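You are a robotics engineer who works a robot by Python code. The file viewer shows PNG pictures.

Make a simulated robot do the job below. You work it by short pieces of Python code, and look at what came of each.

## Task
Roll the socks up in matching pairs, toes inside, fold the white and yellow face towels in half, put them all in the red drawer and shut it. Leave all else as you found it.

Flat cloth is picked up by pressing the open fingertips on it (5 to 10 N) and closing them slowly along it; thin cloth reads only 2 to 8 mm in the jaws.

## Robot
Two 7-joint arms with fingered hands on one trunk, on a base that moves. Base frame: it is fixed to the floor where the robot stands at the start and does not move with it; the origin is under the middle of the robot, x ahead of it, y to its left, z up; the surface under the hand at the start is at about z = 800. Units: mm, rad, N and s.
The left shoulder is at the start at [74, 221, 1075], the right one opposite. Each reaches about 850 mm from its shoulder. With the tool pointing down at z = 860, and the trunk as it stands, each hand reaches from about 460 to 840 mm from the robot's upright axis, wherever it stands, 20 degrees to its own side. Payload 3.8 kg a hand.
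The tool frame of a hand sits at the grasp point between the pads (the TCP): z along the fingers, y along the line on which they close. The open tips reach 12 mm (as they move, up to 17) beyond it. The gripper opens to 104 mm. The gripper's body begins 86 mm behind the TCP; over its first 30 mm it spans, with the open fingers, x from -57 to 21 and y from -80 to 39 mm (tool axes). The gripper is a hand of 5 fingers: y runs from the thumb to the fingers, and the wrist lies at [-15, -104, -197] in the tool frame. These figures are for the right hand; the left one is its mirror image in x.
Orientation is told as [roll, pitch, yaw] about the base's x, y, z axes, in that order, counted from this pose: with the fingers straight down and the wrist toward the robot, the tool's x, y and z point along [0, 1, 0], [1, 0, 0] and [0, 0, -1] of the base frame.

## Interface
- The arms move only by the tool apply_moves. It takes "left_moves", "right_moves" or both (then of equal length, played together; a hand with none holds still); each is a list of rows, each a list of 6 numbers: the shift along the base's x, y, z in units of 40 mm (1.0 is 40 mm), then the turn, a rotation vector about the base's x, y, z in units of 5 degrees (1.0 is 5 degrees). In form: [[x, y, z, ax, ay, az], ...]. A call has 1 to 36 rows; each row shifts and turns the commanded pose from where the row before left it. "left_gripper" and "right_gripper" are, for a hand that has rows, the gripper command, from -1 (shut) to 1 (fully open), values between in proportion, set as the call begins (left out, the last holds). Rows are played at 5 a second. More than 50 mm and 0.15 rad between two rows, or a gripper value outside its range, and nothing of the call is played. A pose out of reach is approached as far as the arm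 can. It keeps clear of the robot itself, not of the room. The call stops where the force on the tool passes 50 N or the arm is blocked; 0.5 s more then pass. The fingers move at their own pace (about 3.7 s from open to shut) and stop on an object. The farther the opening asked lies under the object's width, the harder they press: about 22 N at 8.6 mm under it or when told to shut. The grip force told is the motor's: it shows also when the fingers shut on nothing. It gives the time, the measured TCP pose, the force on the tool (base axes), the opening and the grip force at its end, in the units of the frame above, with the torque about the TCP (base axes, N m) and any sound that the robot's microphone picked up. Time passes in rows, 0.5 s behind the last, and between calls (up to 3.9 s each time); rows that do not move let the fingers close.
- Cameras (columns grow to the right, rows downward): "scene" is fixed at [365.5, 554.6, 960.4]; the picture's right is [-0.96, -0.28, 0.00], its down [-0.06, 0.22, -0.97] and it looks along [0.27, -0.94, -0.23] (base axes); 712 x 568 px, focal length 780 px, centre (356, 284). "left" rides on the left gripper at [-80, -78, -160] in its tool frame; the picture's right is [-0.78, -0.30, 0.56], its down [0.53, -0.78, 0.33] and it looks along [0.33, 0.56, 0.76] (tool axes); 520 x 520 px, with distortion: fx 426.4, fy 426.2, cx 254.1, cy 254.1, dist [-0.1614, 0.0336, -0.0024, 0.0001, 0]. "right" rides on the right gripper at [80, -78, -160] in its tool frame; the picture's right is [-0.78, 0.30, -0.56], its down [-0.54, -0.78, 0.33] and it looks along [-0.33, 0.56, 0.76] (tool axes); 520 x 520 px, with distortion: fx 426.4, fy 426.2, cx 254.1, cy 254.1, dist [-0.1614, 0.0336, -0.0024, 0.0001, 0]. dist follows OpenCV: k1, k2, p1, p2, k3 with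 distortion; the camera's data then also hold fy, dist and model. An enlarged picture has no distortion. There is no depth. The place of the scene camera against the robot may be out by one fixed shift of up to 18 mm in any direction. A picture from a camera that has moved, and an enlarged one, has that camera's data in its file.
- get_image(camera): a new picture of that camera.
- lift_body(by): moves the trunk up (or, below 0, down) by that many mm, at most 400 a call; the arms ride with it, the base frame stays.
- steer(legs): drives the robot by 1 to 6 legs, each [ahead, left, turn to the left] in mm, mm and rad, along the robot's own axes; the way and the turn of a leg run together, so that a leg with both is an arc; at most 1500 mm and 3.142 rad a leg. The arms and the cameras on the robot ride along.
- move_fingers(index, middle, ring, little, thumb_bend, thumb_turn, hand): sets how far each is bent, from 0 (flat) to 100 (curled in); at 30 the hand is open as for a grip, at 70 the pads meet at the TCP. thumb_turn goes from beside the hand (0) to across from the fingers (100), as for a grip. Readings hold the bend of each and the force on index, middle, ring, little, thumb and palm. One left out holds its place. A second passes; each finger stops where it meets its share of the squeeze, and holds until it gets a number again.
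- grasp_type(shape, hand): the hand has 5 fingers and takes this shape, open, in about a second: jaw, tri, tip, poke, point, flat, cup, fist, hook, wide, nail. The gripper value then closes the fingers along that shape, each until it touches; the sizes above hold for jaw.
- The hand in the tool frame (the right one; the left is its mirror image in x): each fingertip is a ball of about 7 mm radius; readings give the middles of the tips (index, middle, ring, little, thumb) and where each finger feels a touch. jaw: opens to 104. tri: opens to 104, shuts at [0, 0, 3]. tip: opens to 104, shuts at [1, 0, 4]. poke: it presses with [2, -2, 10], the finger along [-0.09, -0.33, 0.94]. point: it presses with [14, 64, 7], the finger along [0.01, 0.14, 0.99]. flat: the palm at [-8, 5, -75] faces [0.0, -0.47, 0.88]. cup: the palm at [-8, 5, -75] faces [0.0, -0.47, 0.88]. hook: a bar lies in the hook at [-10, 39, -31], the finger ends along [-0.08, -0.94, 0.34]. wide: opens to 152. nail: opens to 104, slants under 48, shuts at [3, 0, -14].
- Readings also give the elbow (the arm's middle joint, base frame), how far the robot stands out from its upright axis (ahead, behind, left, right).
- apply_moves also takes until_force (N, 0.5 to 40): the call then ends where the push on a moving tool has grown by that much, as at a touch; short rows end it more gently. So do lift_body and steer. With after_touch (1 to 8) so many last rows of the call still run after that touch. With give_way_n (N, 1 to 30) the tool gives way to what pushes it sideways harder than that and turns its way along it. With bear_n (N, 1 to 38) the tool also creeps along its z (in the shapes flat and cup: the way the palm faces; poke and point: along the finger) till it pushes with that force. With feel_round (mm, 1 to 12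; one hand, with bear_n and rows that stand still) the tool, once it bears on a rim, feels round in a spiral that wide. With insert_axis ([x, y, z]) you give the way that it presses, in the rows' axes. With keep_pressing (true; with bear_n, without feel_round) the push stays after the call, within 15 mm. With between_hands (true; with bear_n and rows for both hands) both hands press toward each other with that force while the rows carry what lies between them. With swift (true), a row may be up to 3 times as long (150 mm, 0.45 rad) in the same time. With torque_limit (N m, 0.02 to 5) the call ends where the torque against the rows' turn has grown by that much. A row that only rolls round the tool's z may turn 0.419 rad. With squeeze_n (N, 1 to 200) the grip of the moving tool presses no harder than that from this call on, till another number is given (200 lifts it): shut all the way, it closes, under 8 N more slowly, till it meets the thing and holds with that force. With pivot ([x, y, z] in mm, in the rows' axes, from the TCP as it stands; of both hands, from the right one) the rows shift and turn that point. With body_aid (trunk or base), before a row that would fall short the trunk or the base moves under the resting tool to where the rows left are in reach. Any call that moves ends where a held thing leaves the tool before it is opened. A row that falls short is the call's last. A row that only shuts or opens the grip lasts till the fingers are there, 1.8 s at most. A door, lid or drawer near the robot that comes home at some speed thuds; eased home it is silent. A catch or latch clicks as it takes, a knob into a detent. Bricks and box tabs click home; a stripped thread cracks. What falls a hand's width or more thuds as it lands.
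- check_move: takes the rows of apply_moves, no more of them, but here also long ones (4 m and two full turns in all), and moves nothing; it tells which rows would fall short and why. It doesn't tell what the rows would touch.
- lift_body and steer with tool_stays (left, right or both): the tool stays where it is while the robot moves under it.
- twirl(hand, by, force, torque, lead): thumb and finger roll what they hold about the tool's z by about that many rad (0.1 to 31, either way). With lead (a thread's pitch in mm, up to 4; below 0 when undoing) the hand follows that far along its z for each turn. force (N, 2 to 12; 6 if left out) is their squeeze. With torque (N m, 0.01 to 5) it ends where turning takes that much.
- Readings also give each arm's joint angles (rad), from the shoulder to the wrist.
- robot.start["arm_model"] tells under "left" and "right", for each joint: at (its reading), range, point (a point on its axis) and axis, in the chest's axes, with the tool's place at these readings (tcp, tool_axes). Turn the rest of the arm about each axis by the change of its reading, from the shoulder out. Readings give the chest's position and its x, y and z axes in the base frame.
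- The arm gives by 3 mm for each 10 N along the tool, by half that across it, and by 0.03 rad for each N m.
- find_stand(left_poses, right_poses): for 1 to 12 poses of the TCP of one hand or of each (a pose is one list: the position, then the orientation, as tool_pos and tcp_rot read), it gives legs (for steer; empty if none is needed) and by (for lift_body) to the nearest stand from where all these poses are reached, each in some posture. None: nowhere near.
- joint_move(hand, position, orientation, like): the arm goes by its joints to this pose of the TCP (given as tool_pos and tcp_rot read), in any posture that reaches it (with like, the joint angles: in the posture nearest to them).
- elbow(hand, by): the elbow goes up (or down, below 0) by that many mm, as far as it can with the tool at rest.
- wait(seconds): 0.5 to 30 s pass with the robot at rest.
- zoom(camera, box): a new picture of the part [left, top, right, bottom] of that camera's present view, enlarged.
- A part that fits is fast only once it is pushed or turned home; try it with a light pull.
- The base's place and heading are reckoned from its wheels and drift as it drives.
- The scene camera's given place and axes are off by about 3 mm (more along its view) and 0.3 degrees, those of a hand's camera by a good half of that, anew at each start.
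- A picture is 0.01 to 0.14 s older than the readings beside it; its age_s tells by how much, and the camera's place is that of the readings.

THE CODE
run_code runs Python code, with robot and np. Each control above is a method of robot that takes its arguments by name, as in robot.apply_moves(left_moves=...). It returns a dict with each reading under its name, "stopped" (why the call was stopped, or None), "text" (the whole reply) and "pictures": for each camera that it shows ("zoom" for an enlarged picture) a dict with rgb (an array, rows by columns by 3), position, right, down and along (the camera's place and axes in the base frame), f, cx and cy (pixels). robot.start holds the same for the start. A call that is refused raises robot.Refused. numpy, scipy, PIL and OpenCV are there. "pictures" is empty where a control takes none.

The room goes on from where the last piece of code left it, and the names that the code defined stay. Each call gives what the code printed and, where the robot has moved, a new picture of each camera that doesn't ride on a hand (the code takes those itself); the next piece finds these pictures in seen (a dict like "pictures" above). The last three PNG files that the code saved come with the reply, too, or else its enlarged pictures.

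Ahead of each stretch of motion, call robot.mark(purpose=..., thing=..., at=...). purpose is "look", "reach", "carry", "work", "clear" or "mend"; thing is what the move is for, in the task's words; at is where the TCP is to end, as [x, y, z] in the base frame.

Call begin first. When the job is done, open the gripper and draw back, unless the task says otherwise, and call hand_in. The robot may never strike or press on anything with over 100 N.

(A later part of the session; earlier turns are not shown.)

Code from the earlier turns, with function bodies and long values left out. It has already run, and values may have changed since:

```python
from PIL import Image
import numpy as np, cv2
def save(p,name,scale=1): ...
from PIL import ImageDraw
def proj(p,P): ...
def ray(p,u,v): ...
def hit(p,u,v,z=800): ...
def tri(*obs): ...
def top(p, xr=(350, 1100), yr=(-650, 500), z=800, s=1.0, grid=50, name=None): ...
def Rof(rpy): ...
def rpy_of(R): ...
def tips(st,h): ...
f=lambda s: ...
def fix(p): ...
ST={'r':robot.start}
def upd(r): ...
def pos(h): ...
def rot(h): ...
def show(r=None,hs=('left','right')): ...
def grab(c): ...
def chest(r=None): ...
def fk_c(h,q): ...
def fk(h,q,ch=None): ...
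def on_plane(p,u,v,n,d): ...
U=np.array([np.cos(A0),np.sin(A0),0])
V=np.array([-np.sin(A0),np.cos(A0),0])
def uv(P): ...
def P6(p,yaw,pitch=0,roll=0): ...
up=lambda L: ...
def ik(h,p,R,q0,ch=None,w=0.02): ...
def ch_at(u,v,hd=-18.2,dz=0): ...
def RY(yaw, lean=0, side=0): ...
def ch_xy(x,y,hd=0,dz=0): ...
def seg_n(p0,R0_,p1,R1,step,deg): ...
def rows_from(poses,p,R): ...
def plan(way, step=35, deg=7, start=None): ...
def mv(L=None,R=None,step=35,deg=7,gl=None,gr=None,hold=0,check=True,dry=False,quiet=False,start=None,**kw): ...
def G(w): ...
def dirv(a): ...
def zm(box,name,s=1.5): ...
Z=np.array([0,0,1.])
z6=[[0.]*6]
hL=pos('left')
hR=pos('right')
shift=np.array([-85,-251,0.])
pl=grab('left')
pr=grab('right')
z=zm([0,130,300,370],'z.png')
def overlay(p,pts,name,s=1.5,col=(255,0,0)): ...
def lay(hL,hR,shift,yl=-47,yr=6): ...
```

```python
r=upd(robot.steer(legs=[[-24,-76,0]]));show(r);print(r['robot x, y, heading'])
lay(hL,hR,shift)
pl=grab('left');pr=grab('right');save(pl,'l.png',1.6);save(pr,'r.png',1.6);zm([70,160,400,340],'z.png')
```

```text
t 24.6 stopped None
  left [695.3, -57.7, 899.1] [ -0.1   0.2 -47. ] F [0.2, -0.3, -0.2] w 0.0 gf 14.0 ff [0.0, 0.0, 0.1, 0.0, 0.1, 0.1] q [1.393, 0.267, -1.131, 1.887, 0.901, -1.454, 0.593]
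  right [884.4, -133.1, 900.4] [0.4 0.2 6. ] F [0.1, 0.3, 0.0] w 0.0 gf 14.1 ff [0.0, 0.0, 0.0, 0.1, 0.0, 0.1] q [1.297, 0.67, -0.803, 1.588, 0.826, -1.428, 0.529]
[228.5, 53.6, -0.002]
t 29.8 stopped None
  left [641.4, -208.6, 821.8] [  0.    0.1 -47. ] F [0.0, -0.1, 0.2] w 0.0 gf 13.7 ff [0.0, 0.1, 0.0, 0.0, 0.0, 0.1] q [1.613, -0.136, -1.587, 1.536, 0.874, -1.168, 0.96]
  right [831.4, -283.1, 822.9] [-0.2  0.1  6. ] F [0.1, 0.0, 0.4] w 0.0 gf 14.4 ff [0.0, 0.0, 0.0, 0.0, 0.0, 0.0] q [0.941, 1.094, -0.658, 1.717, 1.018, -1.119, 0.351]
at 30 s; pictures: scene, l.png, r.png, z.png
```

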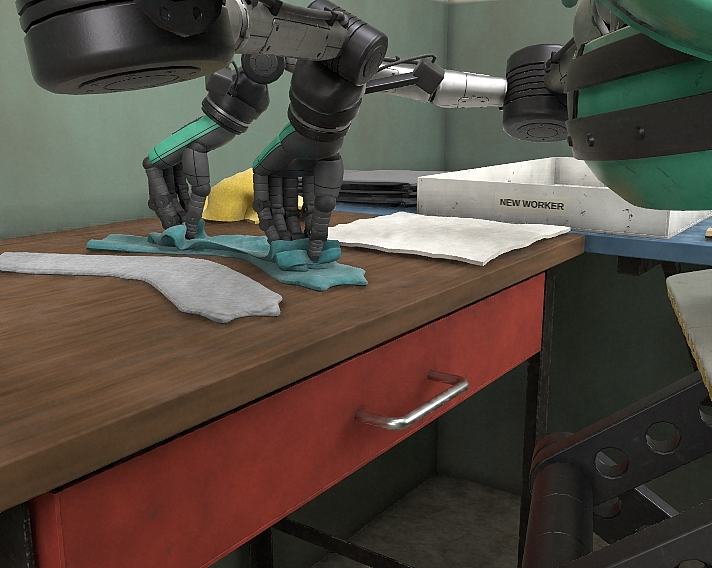

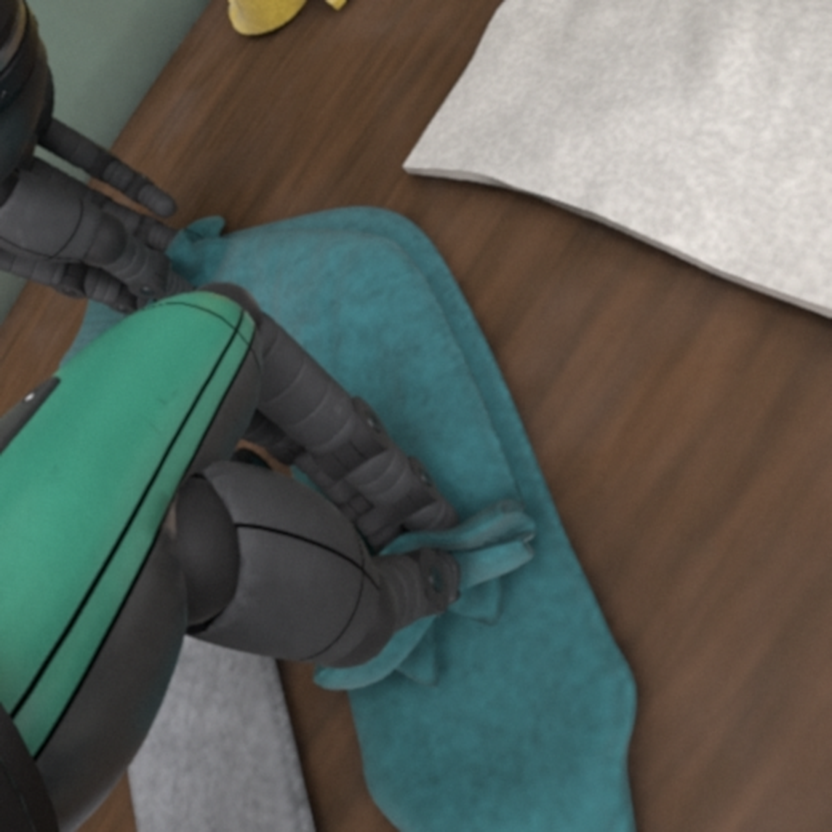

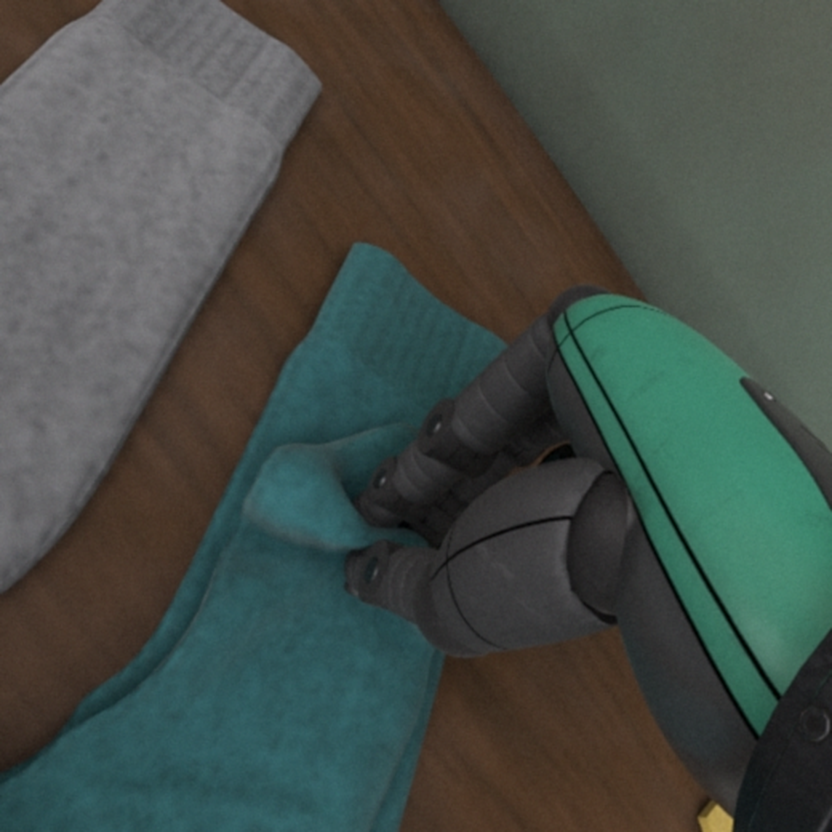

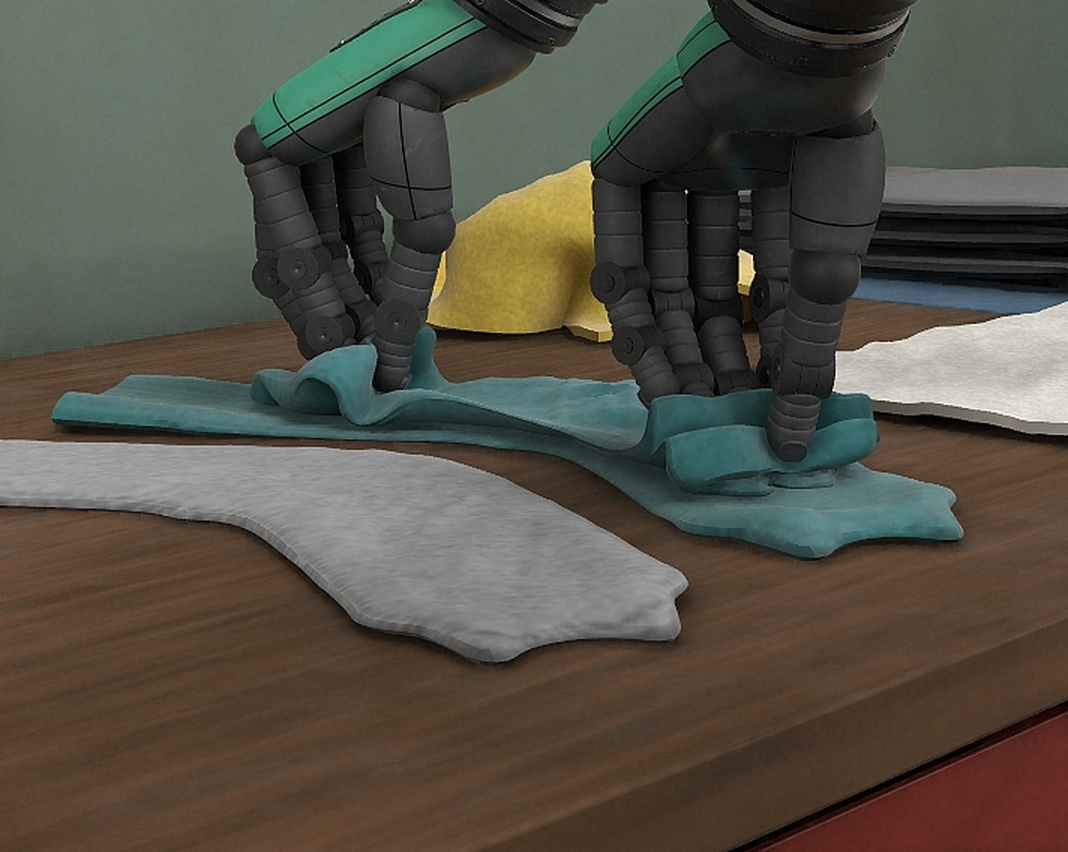

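```python
f=dirv(-47);nr=dirv(-137)
a=pos('left')*[1,1,0]+nr*4;b=pos('right')*[1,1,0]+nr*4
robot.mark(purpose='work',thing='teal socks',at=list(a-55*f+Z*820))
mv(L=[(a-18*f+Z*870,RY(-47)),(a-80*f+Z*858,None),(a-72*f+Z*840,None),(a-55*f+Z*821,None)],R=[(b-18*f+Z*852,RY(6)),(b-74*f+Z*830,None),(b-74*f+Z*826,None),(b-72*f+Z*824,None)],step=[14,13,10,9],hold=1)
pl=grab('left');pr=grab('right');save(pl,'l.png',1.6);save(pr,'r.png',1.6);zm([70,160,400,340],'z.png')
```

```text
t 33.0 stopped None
  left [601.6, -170.8, 821.9] [  0.    0.2 -46.9] F [0.0, 0.0, 0.4] w 0.0 gf 14.2 ff [0.1, 0.0, 0.1, 0.0, 0.1, 0.0] q [1.604, -0.019, -1.597, 1.792, 0.819, -1.257, 1.079]
  right [779.5, -232.8, 824.0] [0.2 0.  6.1] F [0.1, 0.2, 0.1] w 0.0 gf 14.0 ff [0.0, 0.0, 0.0, 0.0, 0.0, 0.1] q [0.843, 1.187, -0.644, 1.997, 0.953, -1.148, 0.581]
at 33 s; pictures: scene, l.png, r.png, z.png
```

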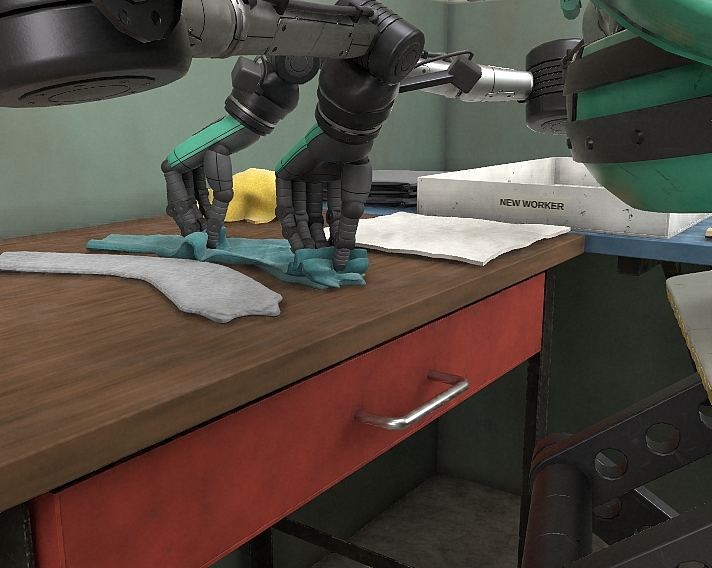

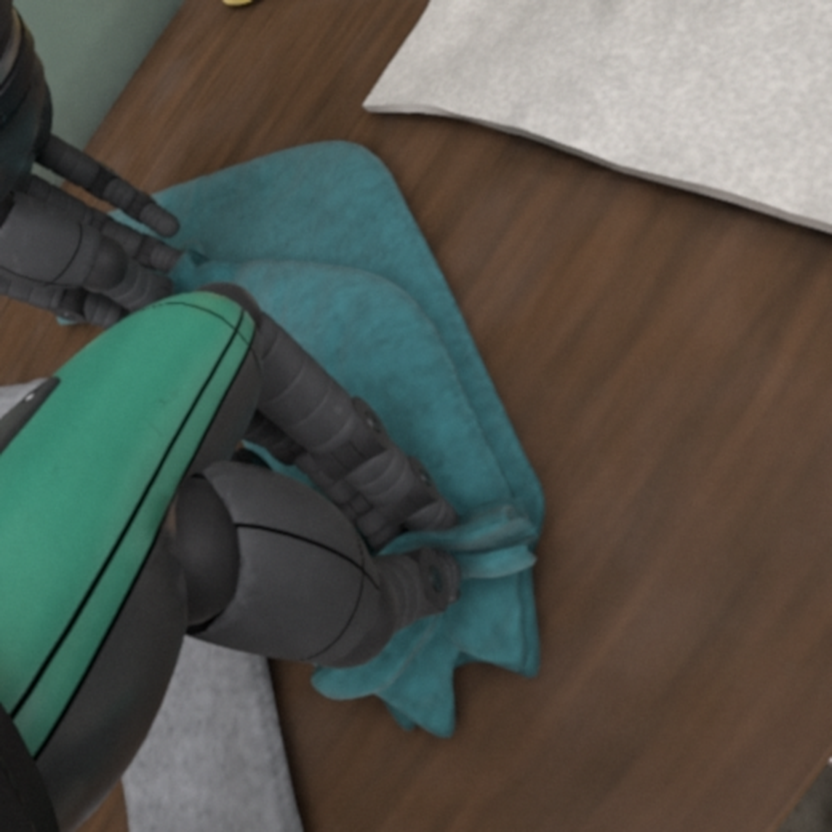

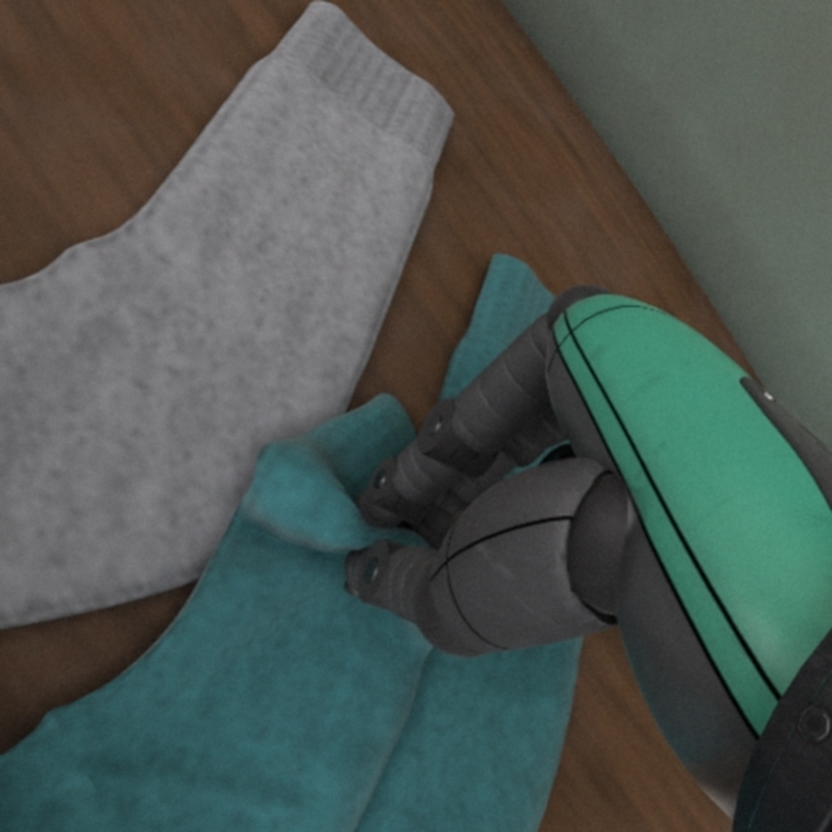

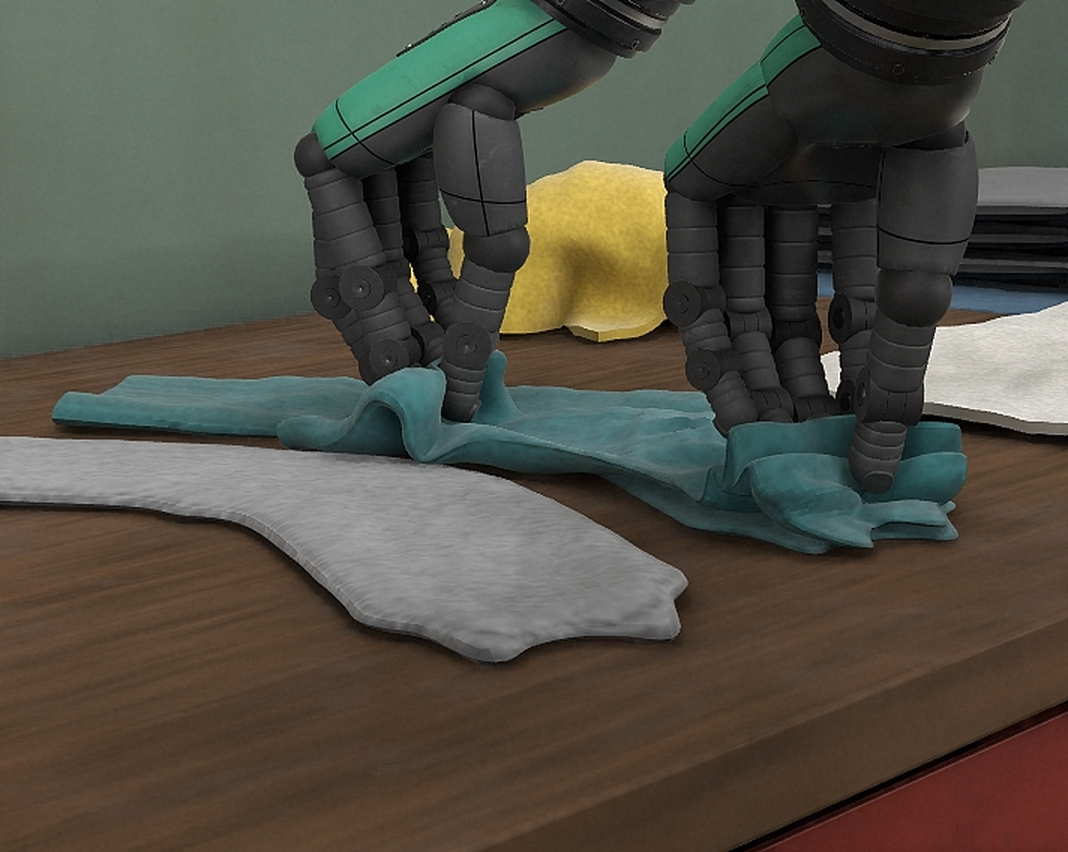

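```python
robot.mark(purpose='reach',thing='cuff of the upper teal sock',at=[820,-235,860])
a=pos('left')*[1,1,0];b=pos('right')*[1,1,0]
r=upd(robot.move_fingers(hand='left',index=25,middle=25,ring=25,little=25));show(r,['left']);print(r['left_fingertips'],r['left_bend'])
mv(L=[(a-3*f+Z*816,RY(-47,-8)),(a-3*f+Z*815,None),(None,None)],R=[(b+Z*828,RY(6)),(b+Z*856+dirv(6)*5,None),(b+Z*862+dirv(6)*30,None)],step=[1.2,10,15],gr=G(36))
pl=grab('left');pr=grab('right');save(pl,'l.png',1.6);save(pr,'r.png',1.6);z=zm([70,160,400,340],'z.png')
```

```text
t 34.3 stopped None
  left [601.4, -170.7, 822.0] [ -0.1   0.1 -46.9] F [0.0, -0.1, 0.3] w 10.0 gf 0.0 ff [0.0, 0.1, 0.0, 0.1, 0.1, 0.0] q [1.604, -0.019, -1.597, 1.794, 0.817, -1.257, 1.08]
[[-5.1, 33.2, 7.7], [11.7, 32.0, 10.0], [25.6, 26.5, 6.5], [47.8, 27.6, -9.0], [-2.7, 13.1, -4.7]] [45.0, 47.0, 53.0, 53.0, 77.0, 100.0]
t 37.1 stopped None
  left [599.8, -168.9, 814.9] [  0.3  -8.1 -47. ] F [0.1, -0.2, 0.2] w 12.7 gf 0.0 ff [0.1, 0.0, 0.0, 0.0, 0.1, 0.0] q [1.578, 0.037, -1.662, 1.901, 0.607, -1.204, 1.203]
  right [810.0, -230.5, 861.7] [-0.1  0.1  6. ] F [0.2, -0.1, 0.1] w 37.0 gf 0.1 ff [0.0, 0.1, 0.0, 0.0, 0.0, 0.0] q [0.986, 1.07, -0.642, 1.888, 0.97, -1.278, 0.503]
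at 38 s; pictures: scene, l.png, r.png, z.png
```

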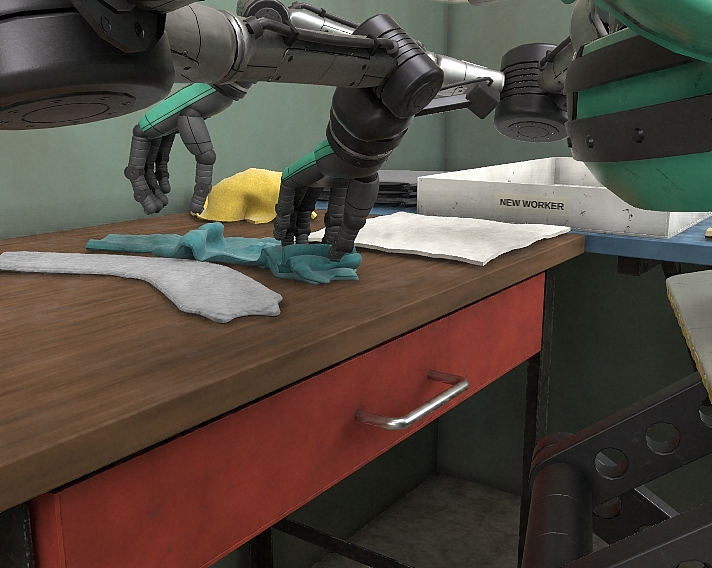

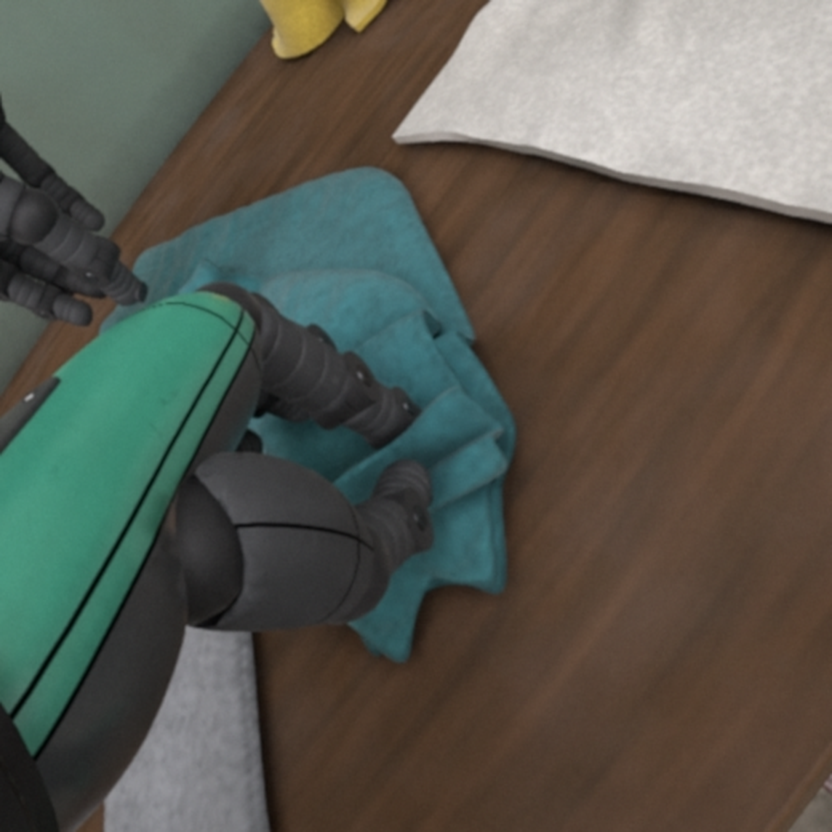

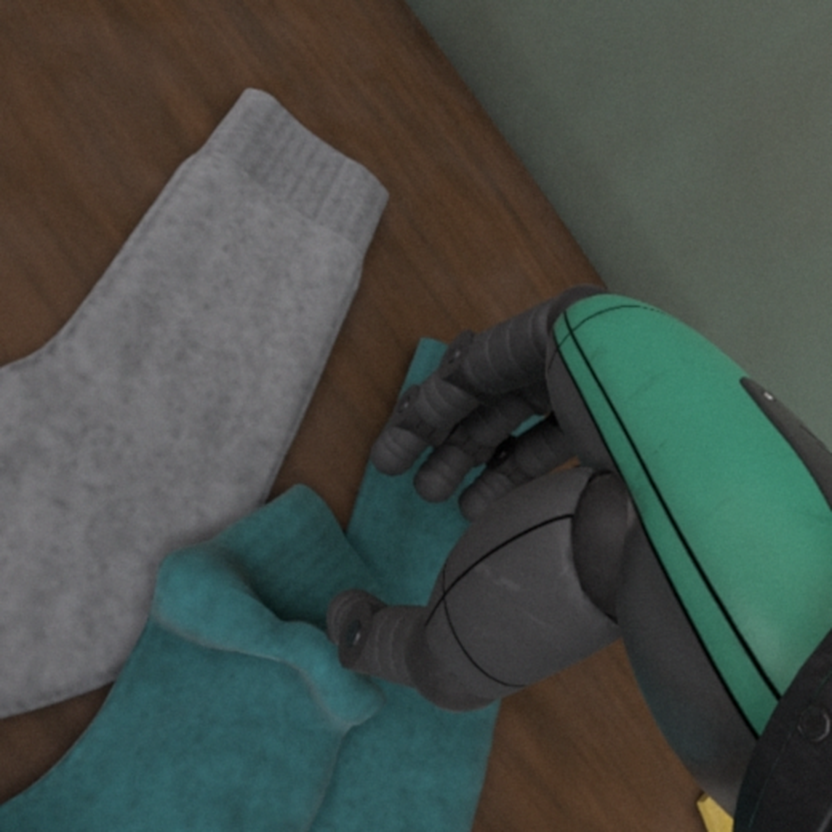

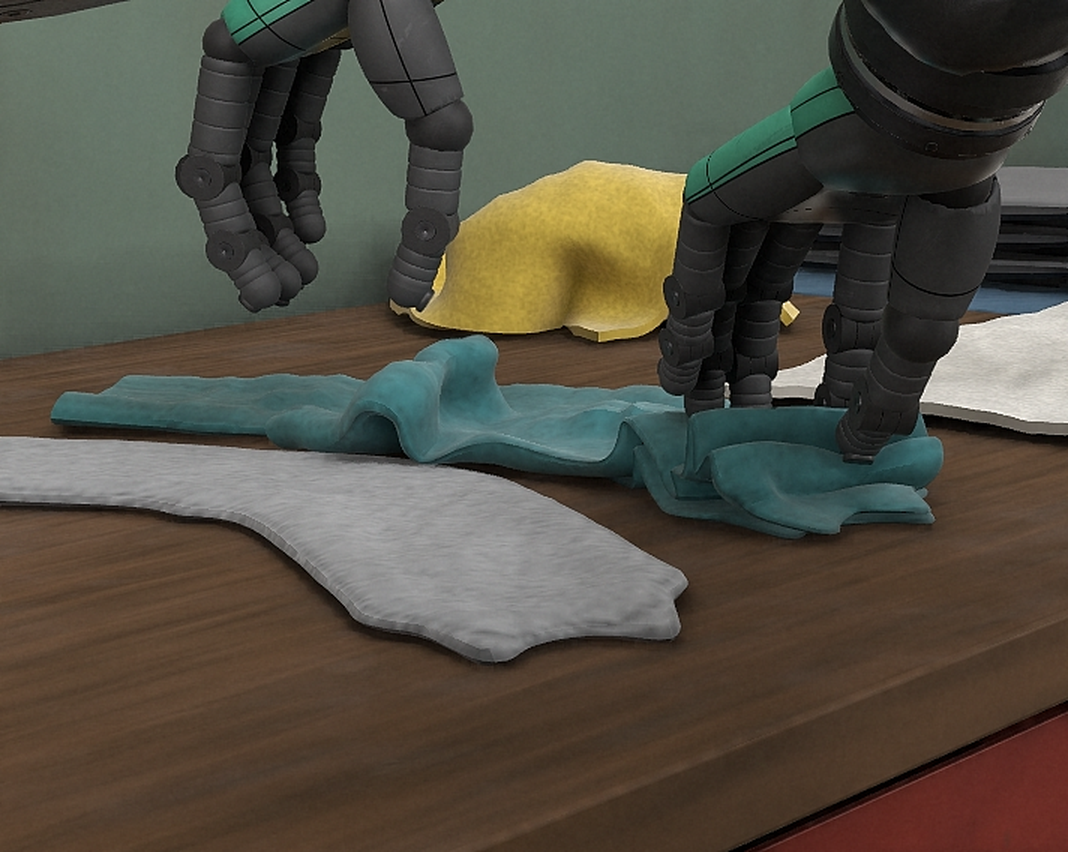

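```python
top(pr,xr=(680,1000),yr=(-380,-100),z=808,s=3,grid=20,name='a.png');top(pl,xr=(540,860),yr=(-380,-100),z=808,s=3,grid=20,name='b.png')
z2=zm([140,200,260,280],'z.png')
for uvs in [((270,435),(300,487))]:
    print(tri((z,uvs[0][0]/1.5,uvs[0][1]/1.5),(pr,uvs[1][0]/1.6,uvs[1][1]/1.6)))
print(tri((z,375/1.5,402/1.5),(pr,160/1.6,575/1.6)),tri((z,485/1.5,342/1.5),(pr,365/1.6,712/1.6)))
```

```text
(array([ 830.01707211, -216.12481629,  804.77283979]), [1.3124708351259209, 1.3124708351256085])
(array([ 772.72835062, -188.37834796,  823.5481513 ]), [0.09563665775996545, 0.09563665776006014]) (array([ 768.49890842, -261.31562702,  832.72426841]), [0.5864374801933483, 0.5864374801932555])
at 39 s; pictures: a.png, b.png, z.png
```

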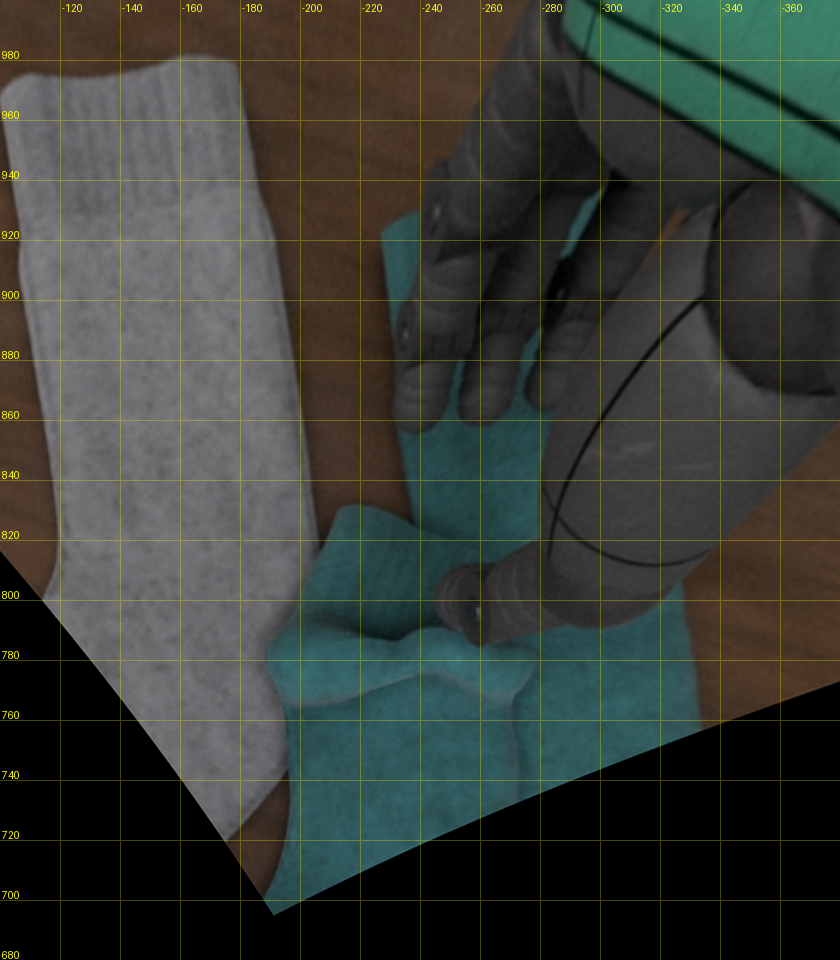

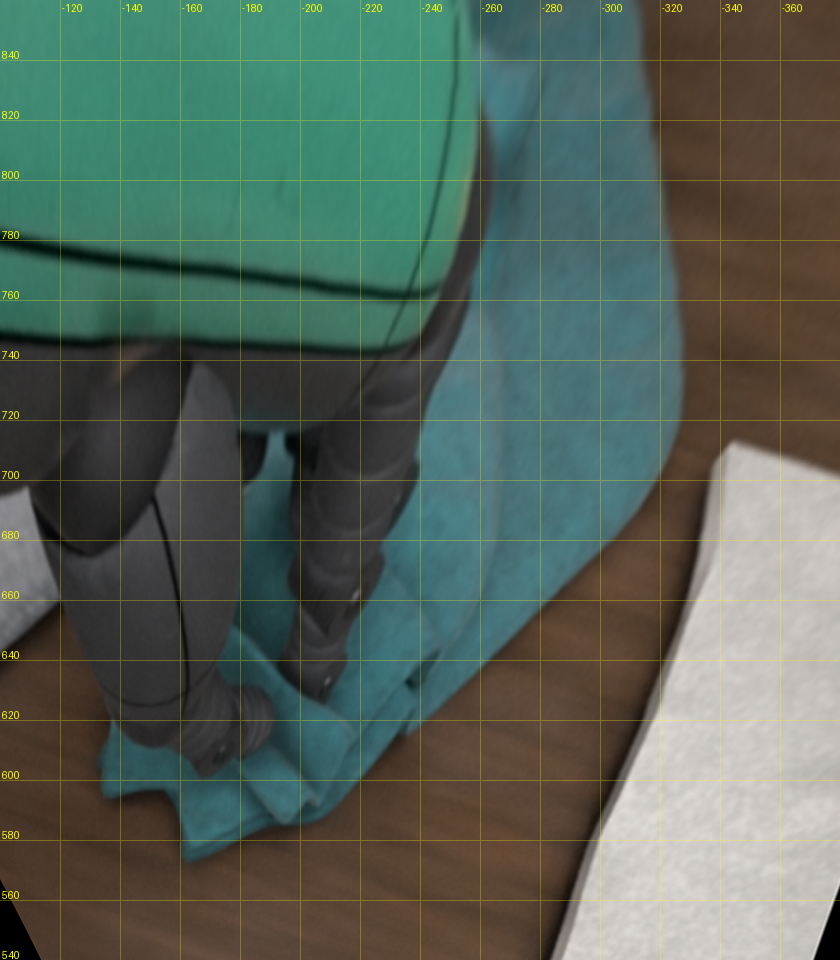

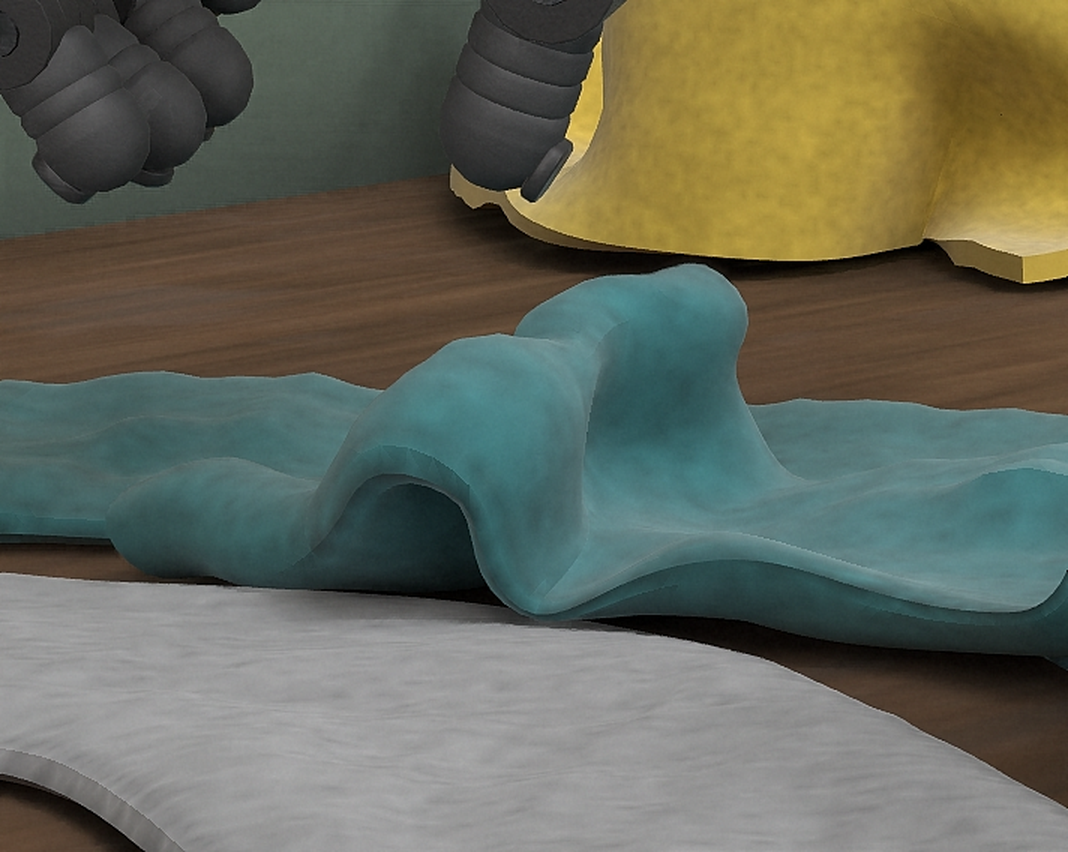

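```python
robot.mark(purpose='work',thing='teal socks',at=[563,-127,819])
r=upd(robot.grasp_type(shape='tip',hand='right'));print(r['right_fingertips'],r['right_bend'],r['right_gripper_width'])
a=pos('left')*[1,1,0];b=pos('right')
tp=np.array([595.6,-160.4,0])-25.8*f-dirv(43)*2
mv(L=[(a+Z*848,RY(-47,-4))],R=[(np.array([820,-226,856]),RY(-5))],step=11,gr=G(28))
mv(L=[(tp+Z*848,RY(-47,10)),(tp+Z*832,None)],R=[(None,None),(None,None)],step=[6,8],deg=3,gl=G(40))
print(ST['r']['right_fingertips'],ST['r']['left_fingertips'])
pl=grab('left');pr=grab('right');save(pl,'l.png',1.6);save(pr,'r.png',1.6);z=zm([140,180,400,340],'z.png')
```

```text
[[1.2, 55.4, 3.2], [-10.2, -4.1, -42.6], [-24.7, -7.7, -52.3], [-37.1, -9.0, -56.8], [0.2, -59.2, 2.0]] [32.0, 91.0, 94.0, 93.0, 34.0, 98.0] 95.3
t 41.6 stopped stopped in row 4 (left hand): the held thing left the tool; the commanded pose is now the measured one
  left [598.8, -168.8, 848.0] [ -0.2  -4.4 -47. ] F [-0.1, -0.2, -0.5] w 13.2 gf 0.1 ff [0.0, 0.1, 0.0, 0.0, 0.0, 0.1] q [1.625, 0.017, -1.573, 1.88, 0.766, -1.265, 1.127]
  right [819.8, -226.5, 856.4] [ 0.2 -0.1 -4.8] F [-0.1, 0.1, 0.2] w 35.6 gf 0.1 ff [0.1, 0.0, 0.1, 0.0, 0.0, 0.1] q [1.007, 1.0, -0.672, 1.88, 0.819, -1.365, 0.712]
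t 43.7 stopped None
  left [576.8, -143.0, 831.4] [  0.1  10.  -46.7] F [0.3, -0.1, 0.1] w 40.2 gf 0.0 ff [0.0, 0.1, 0.0, 0.0, 0.0, 0.0] q [1.621, -0.017, -1.543, 1.812, 1.004, -1.391, 1.026]
  right [820.1, -226.2, 856.3] [ 0.2 -0.1 -4.8] F [0.2, -0.2, 0.1] w 26.7 gf 0.0 ff [0.0, 0.0, 0.0, 0.0, 0.0, 0.1] q [1.007, 0.998, -0.674, 1.88, 0.817, -1.365, 0.712]
[[0.2, 20.6, 3.8], [-9.9, -4.1, -46.4], [-25.4, -6.4, -54.5], [-36.5, -8.1, -61.7], [0.5, -21.8, 3.6]] [[-5.8, 27.3, 4.5], [10.8, 27.1, 3.5], [28.4, 26.8, 0.6], [42.9, 28.6, -12.0], [-0.1, -28.4, 2.6]]
at 45 s; pictures: scene, l.png, r.png, z.png
```

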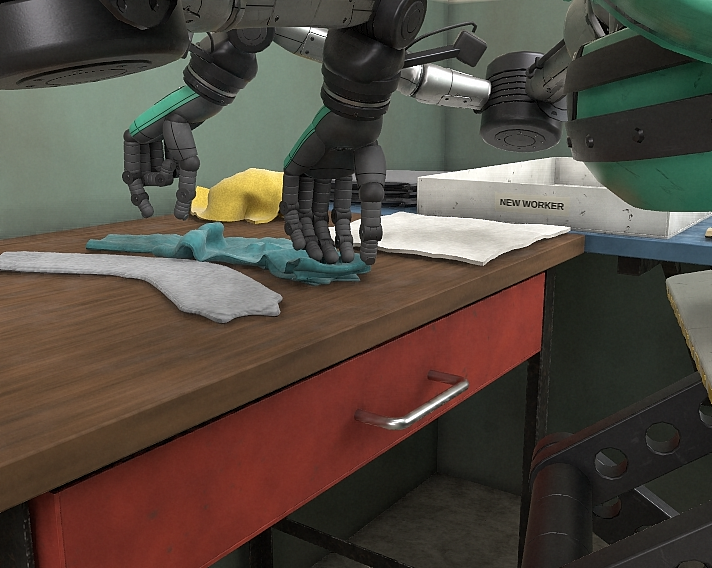

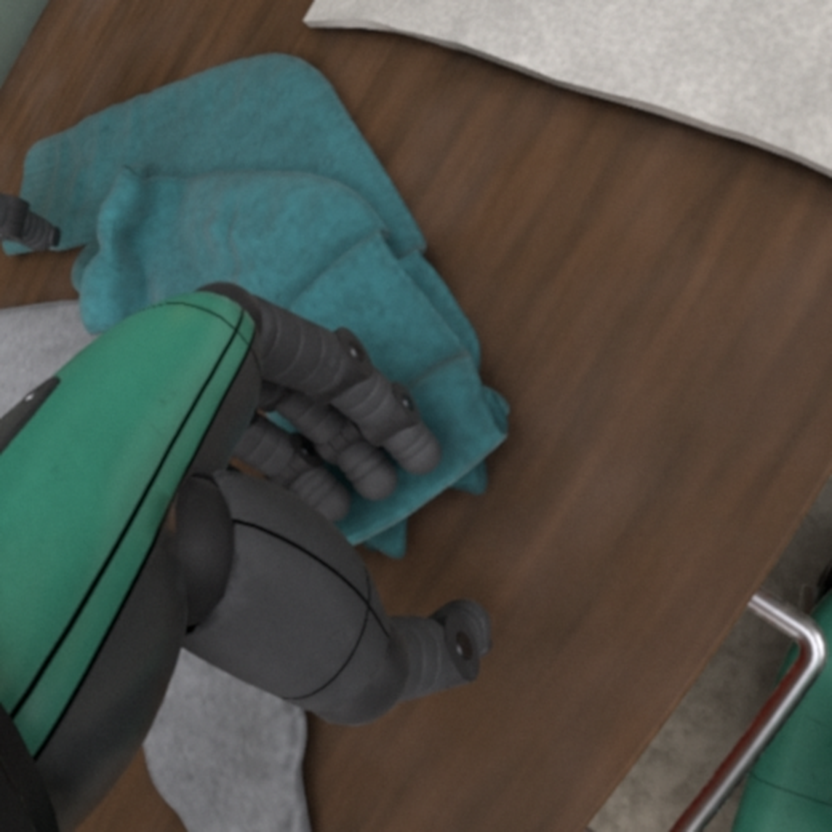

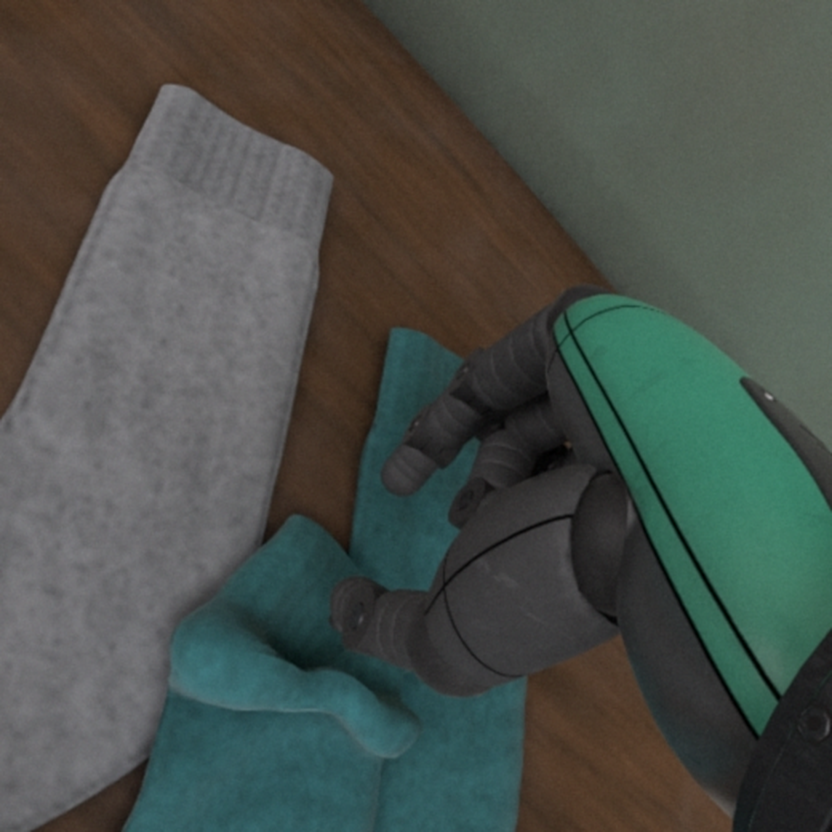

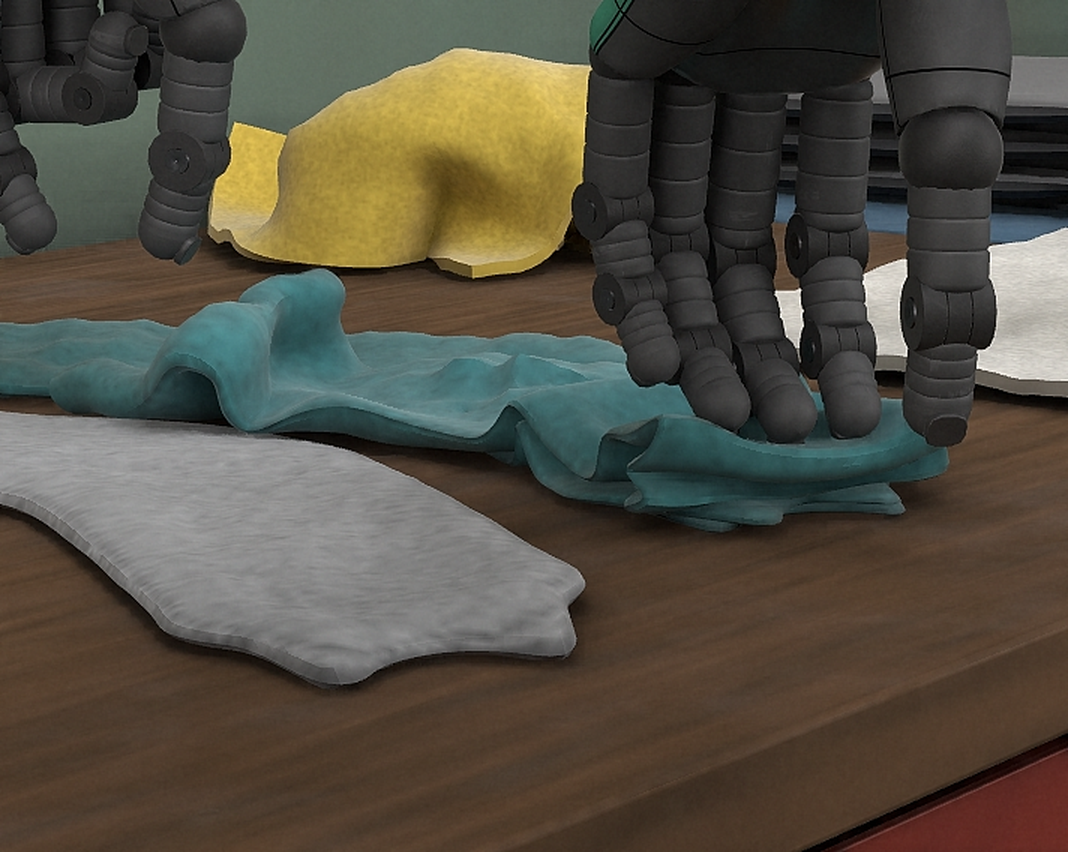

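```python
robot.mark(purpose='reach',thing='cuff of the upper teal sock',at=[823,-224,813])
a=pos('left')
mv(L=[(a+Z*12-f*4,RY(-47,10)),(None,None)],R=[(np.array([824,-224,832]),RY(-8)),(np.array([824,-224,820]),None)],step=[14,8])
r=upd(robot.apply_moves(right_moves=z6*6,bear_n=4));show(r,['right'])
r=upd(robot.apply_moves(right_moves=z6*8,bear_n=4,right_gripper=-1,squeeze_n=12));show(r,['right'])
pl=grab('left');pr=grab('right');save(pl,'l.png',1.6);save(pr,'r.png',1.6);z=zm([140,180,400,340],'z.png')
```

```text
t 45.8 stopped None
  left [573.6, -139.6, 844.1] [  0.1  10.  -47.3] F [0.2, -0.1, 0.0] w 40.2 gf 0.0 ff [0.1, 0.1, 0.0, 0.1, 0.1, 0.0] q [1.635, -0.009, -1.518, 1.836, 1.025, -1.414, 1.021]
  right [823.9, -223.8, 819.9] [ 0.3  0.  -8. ] F [0.0, 0.0, 0.1] w 26.7 gf 0.0 ff [0.2, 0.0, 0.0, 0.0, 0.0, 0.1] q [0.955, 0.967, -0.705, 1.854, 0.728, -1.326, 0.785]
t 47.6 stopped None
  right [823.4, -224.3, 813.9] [ 0.3  0.  -8. ] F [-0.8, 0.1, 3.4] w 30.8 gf 0.0 ff [0.1, 0.0, 0.1, 0.0, 0.0, 0.0] q [0.944, 0.967, -0.709, 1.847, 0.719, -1.312, 0.785]
t 51.1 stopped None
  right [823.8, -223.6, 814.8] [ 0.3 -0.1 -8. ] F [0.0, 0.3, 3.9] w 0.0 gf 12.6 ff [0.0, 0.1, 0.1, 0.1, 0.0, 0.0] q [0.946, 0.965, -0.707, 1.848, 0.719, -1.314, 0.787]
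at 51 s; pictures: scene, l.png, r.png, z.png
```

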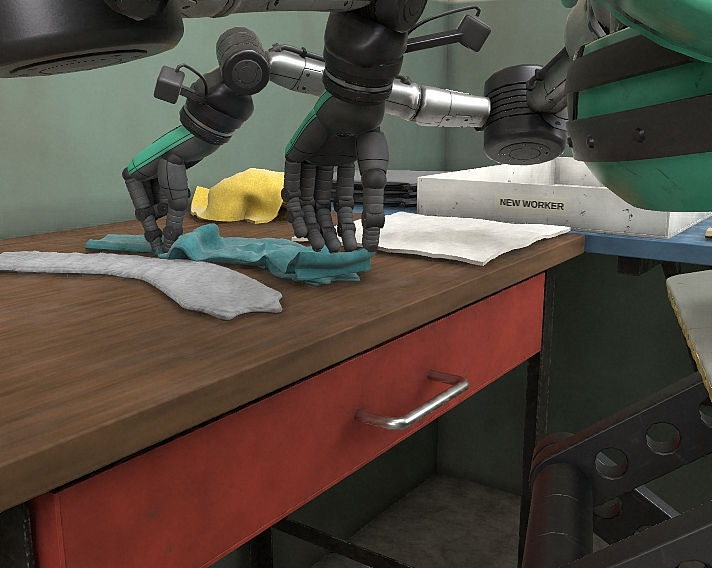

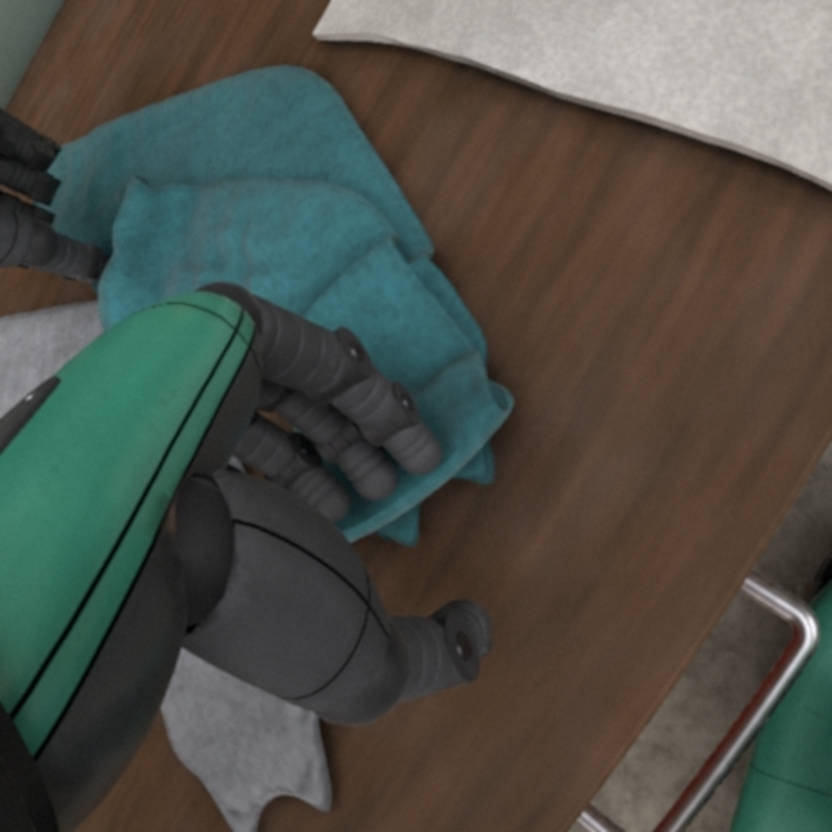

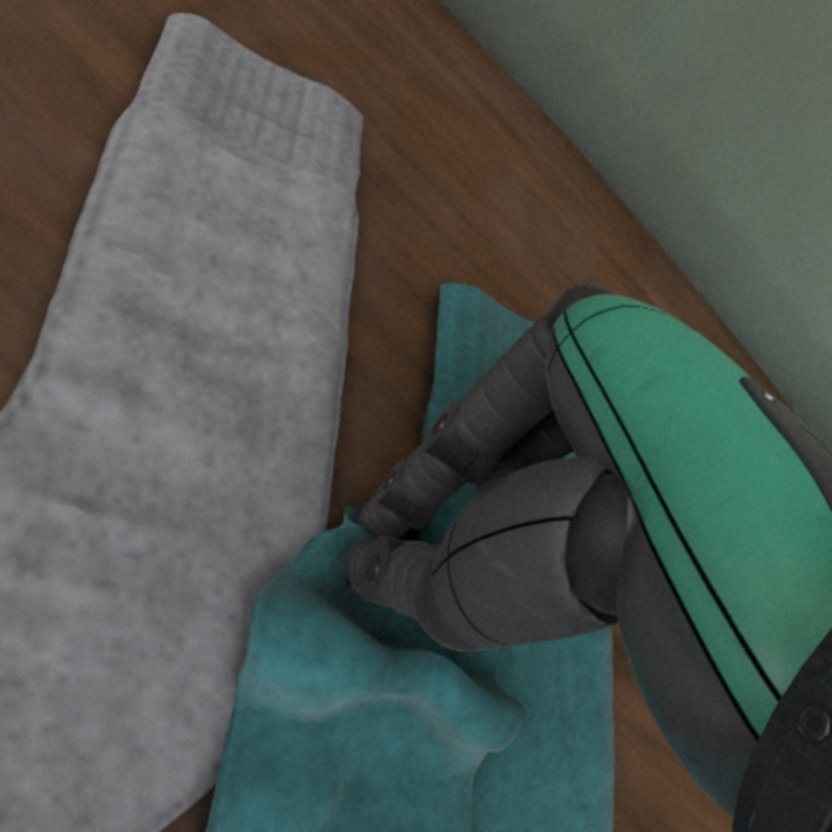

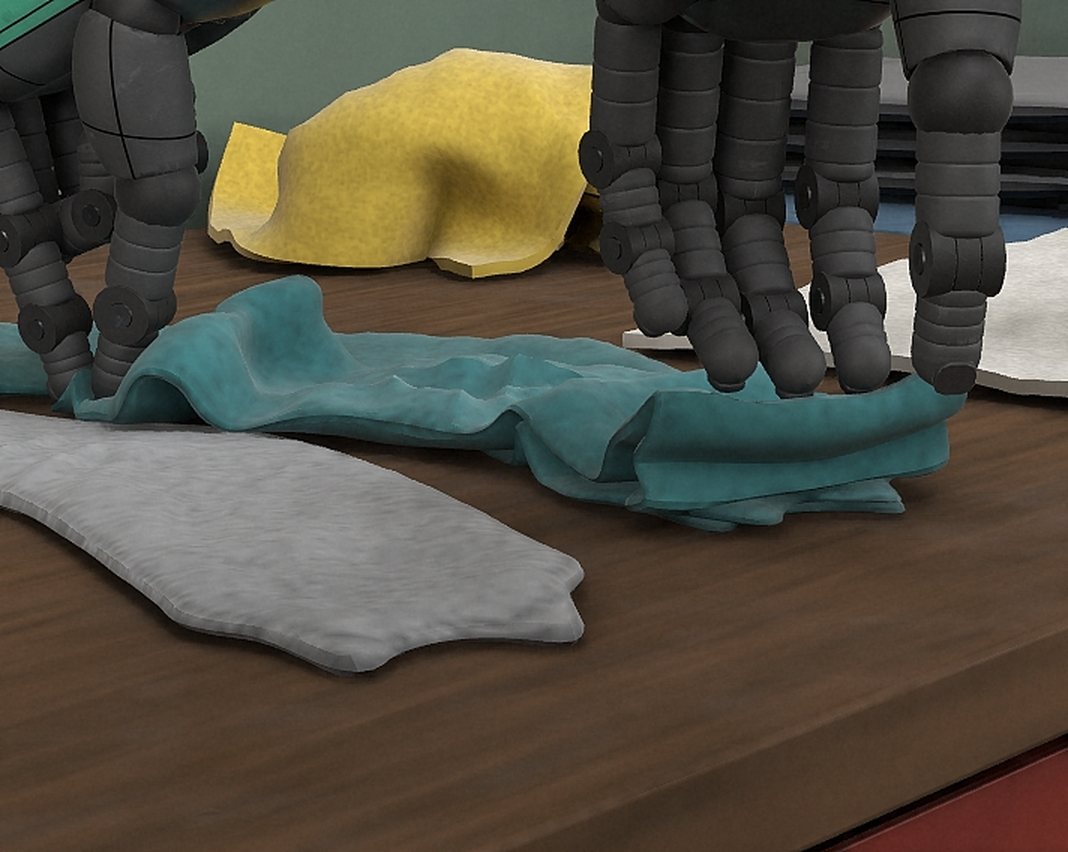

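```python
robot.mark(purpose='work',thing='teal socks',at=[925,-242,822])
mv(R=[(np.array([830,-228,842]),RY(-8)),(np.array([885,-272,856]),RY(-8))],step=[10,12],hold=1)
pl=grab('left');pr=grab('right');save(pl,'l.png',1.6);save(pr,'r.png',1.6);z=zm([70,160,400,340],'z.png')
```

```text
t 53.9 stopped None
  right [885.2, -272.9, 853.5] [-0.2  0.  -8. ] F [-0.2, -0.2, -0.3] w 0.0 gf 12.2 ff [0.1, 0.1, 0.1, 0.0, 0.0, 0.1] q [1.122, 0.866, -0.682, 1.543, 0.787, -1.314, 0.546]
at 54 s; pictures: scene, l.png, r.png, z.png
```

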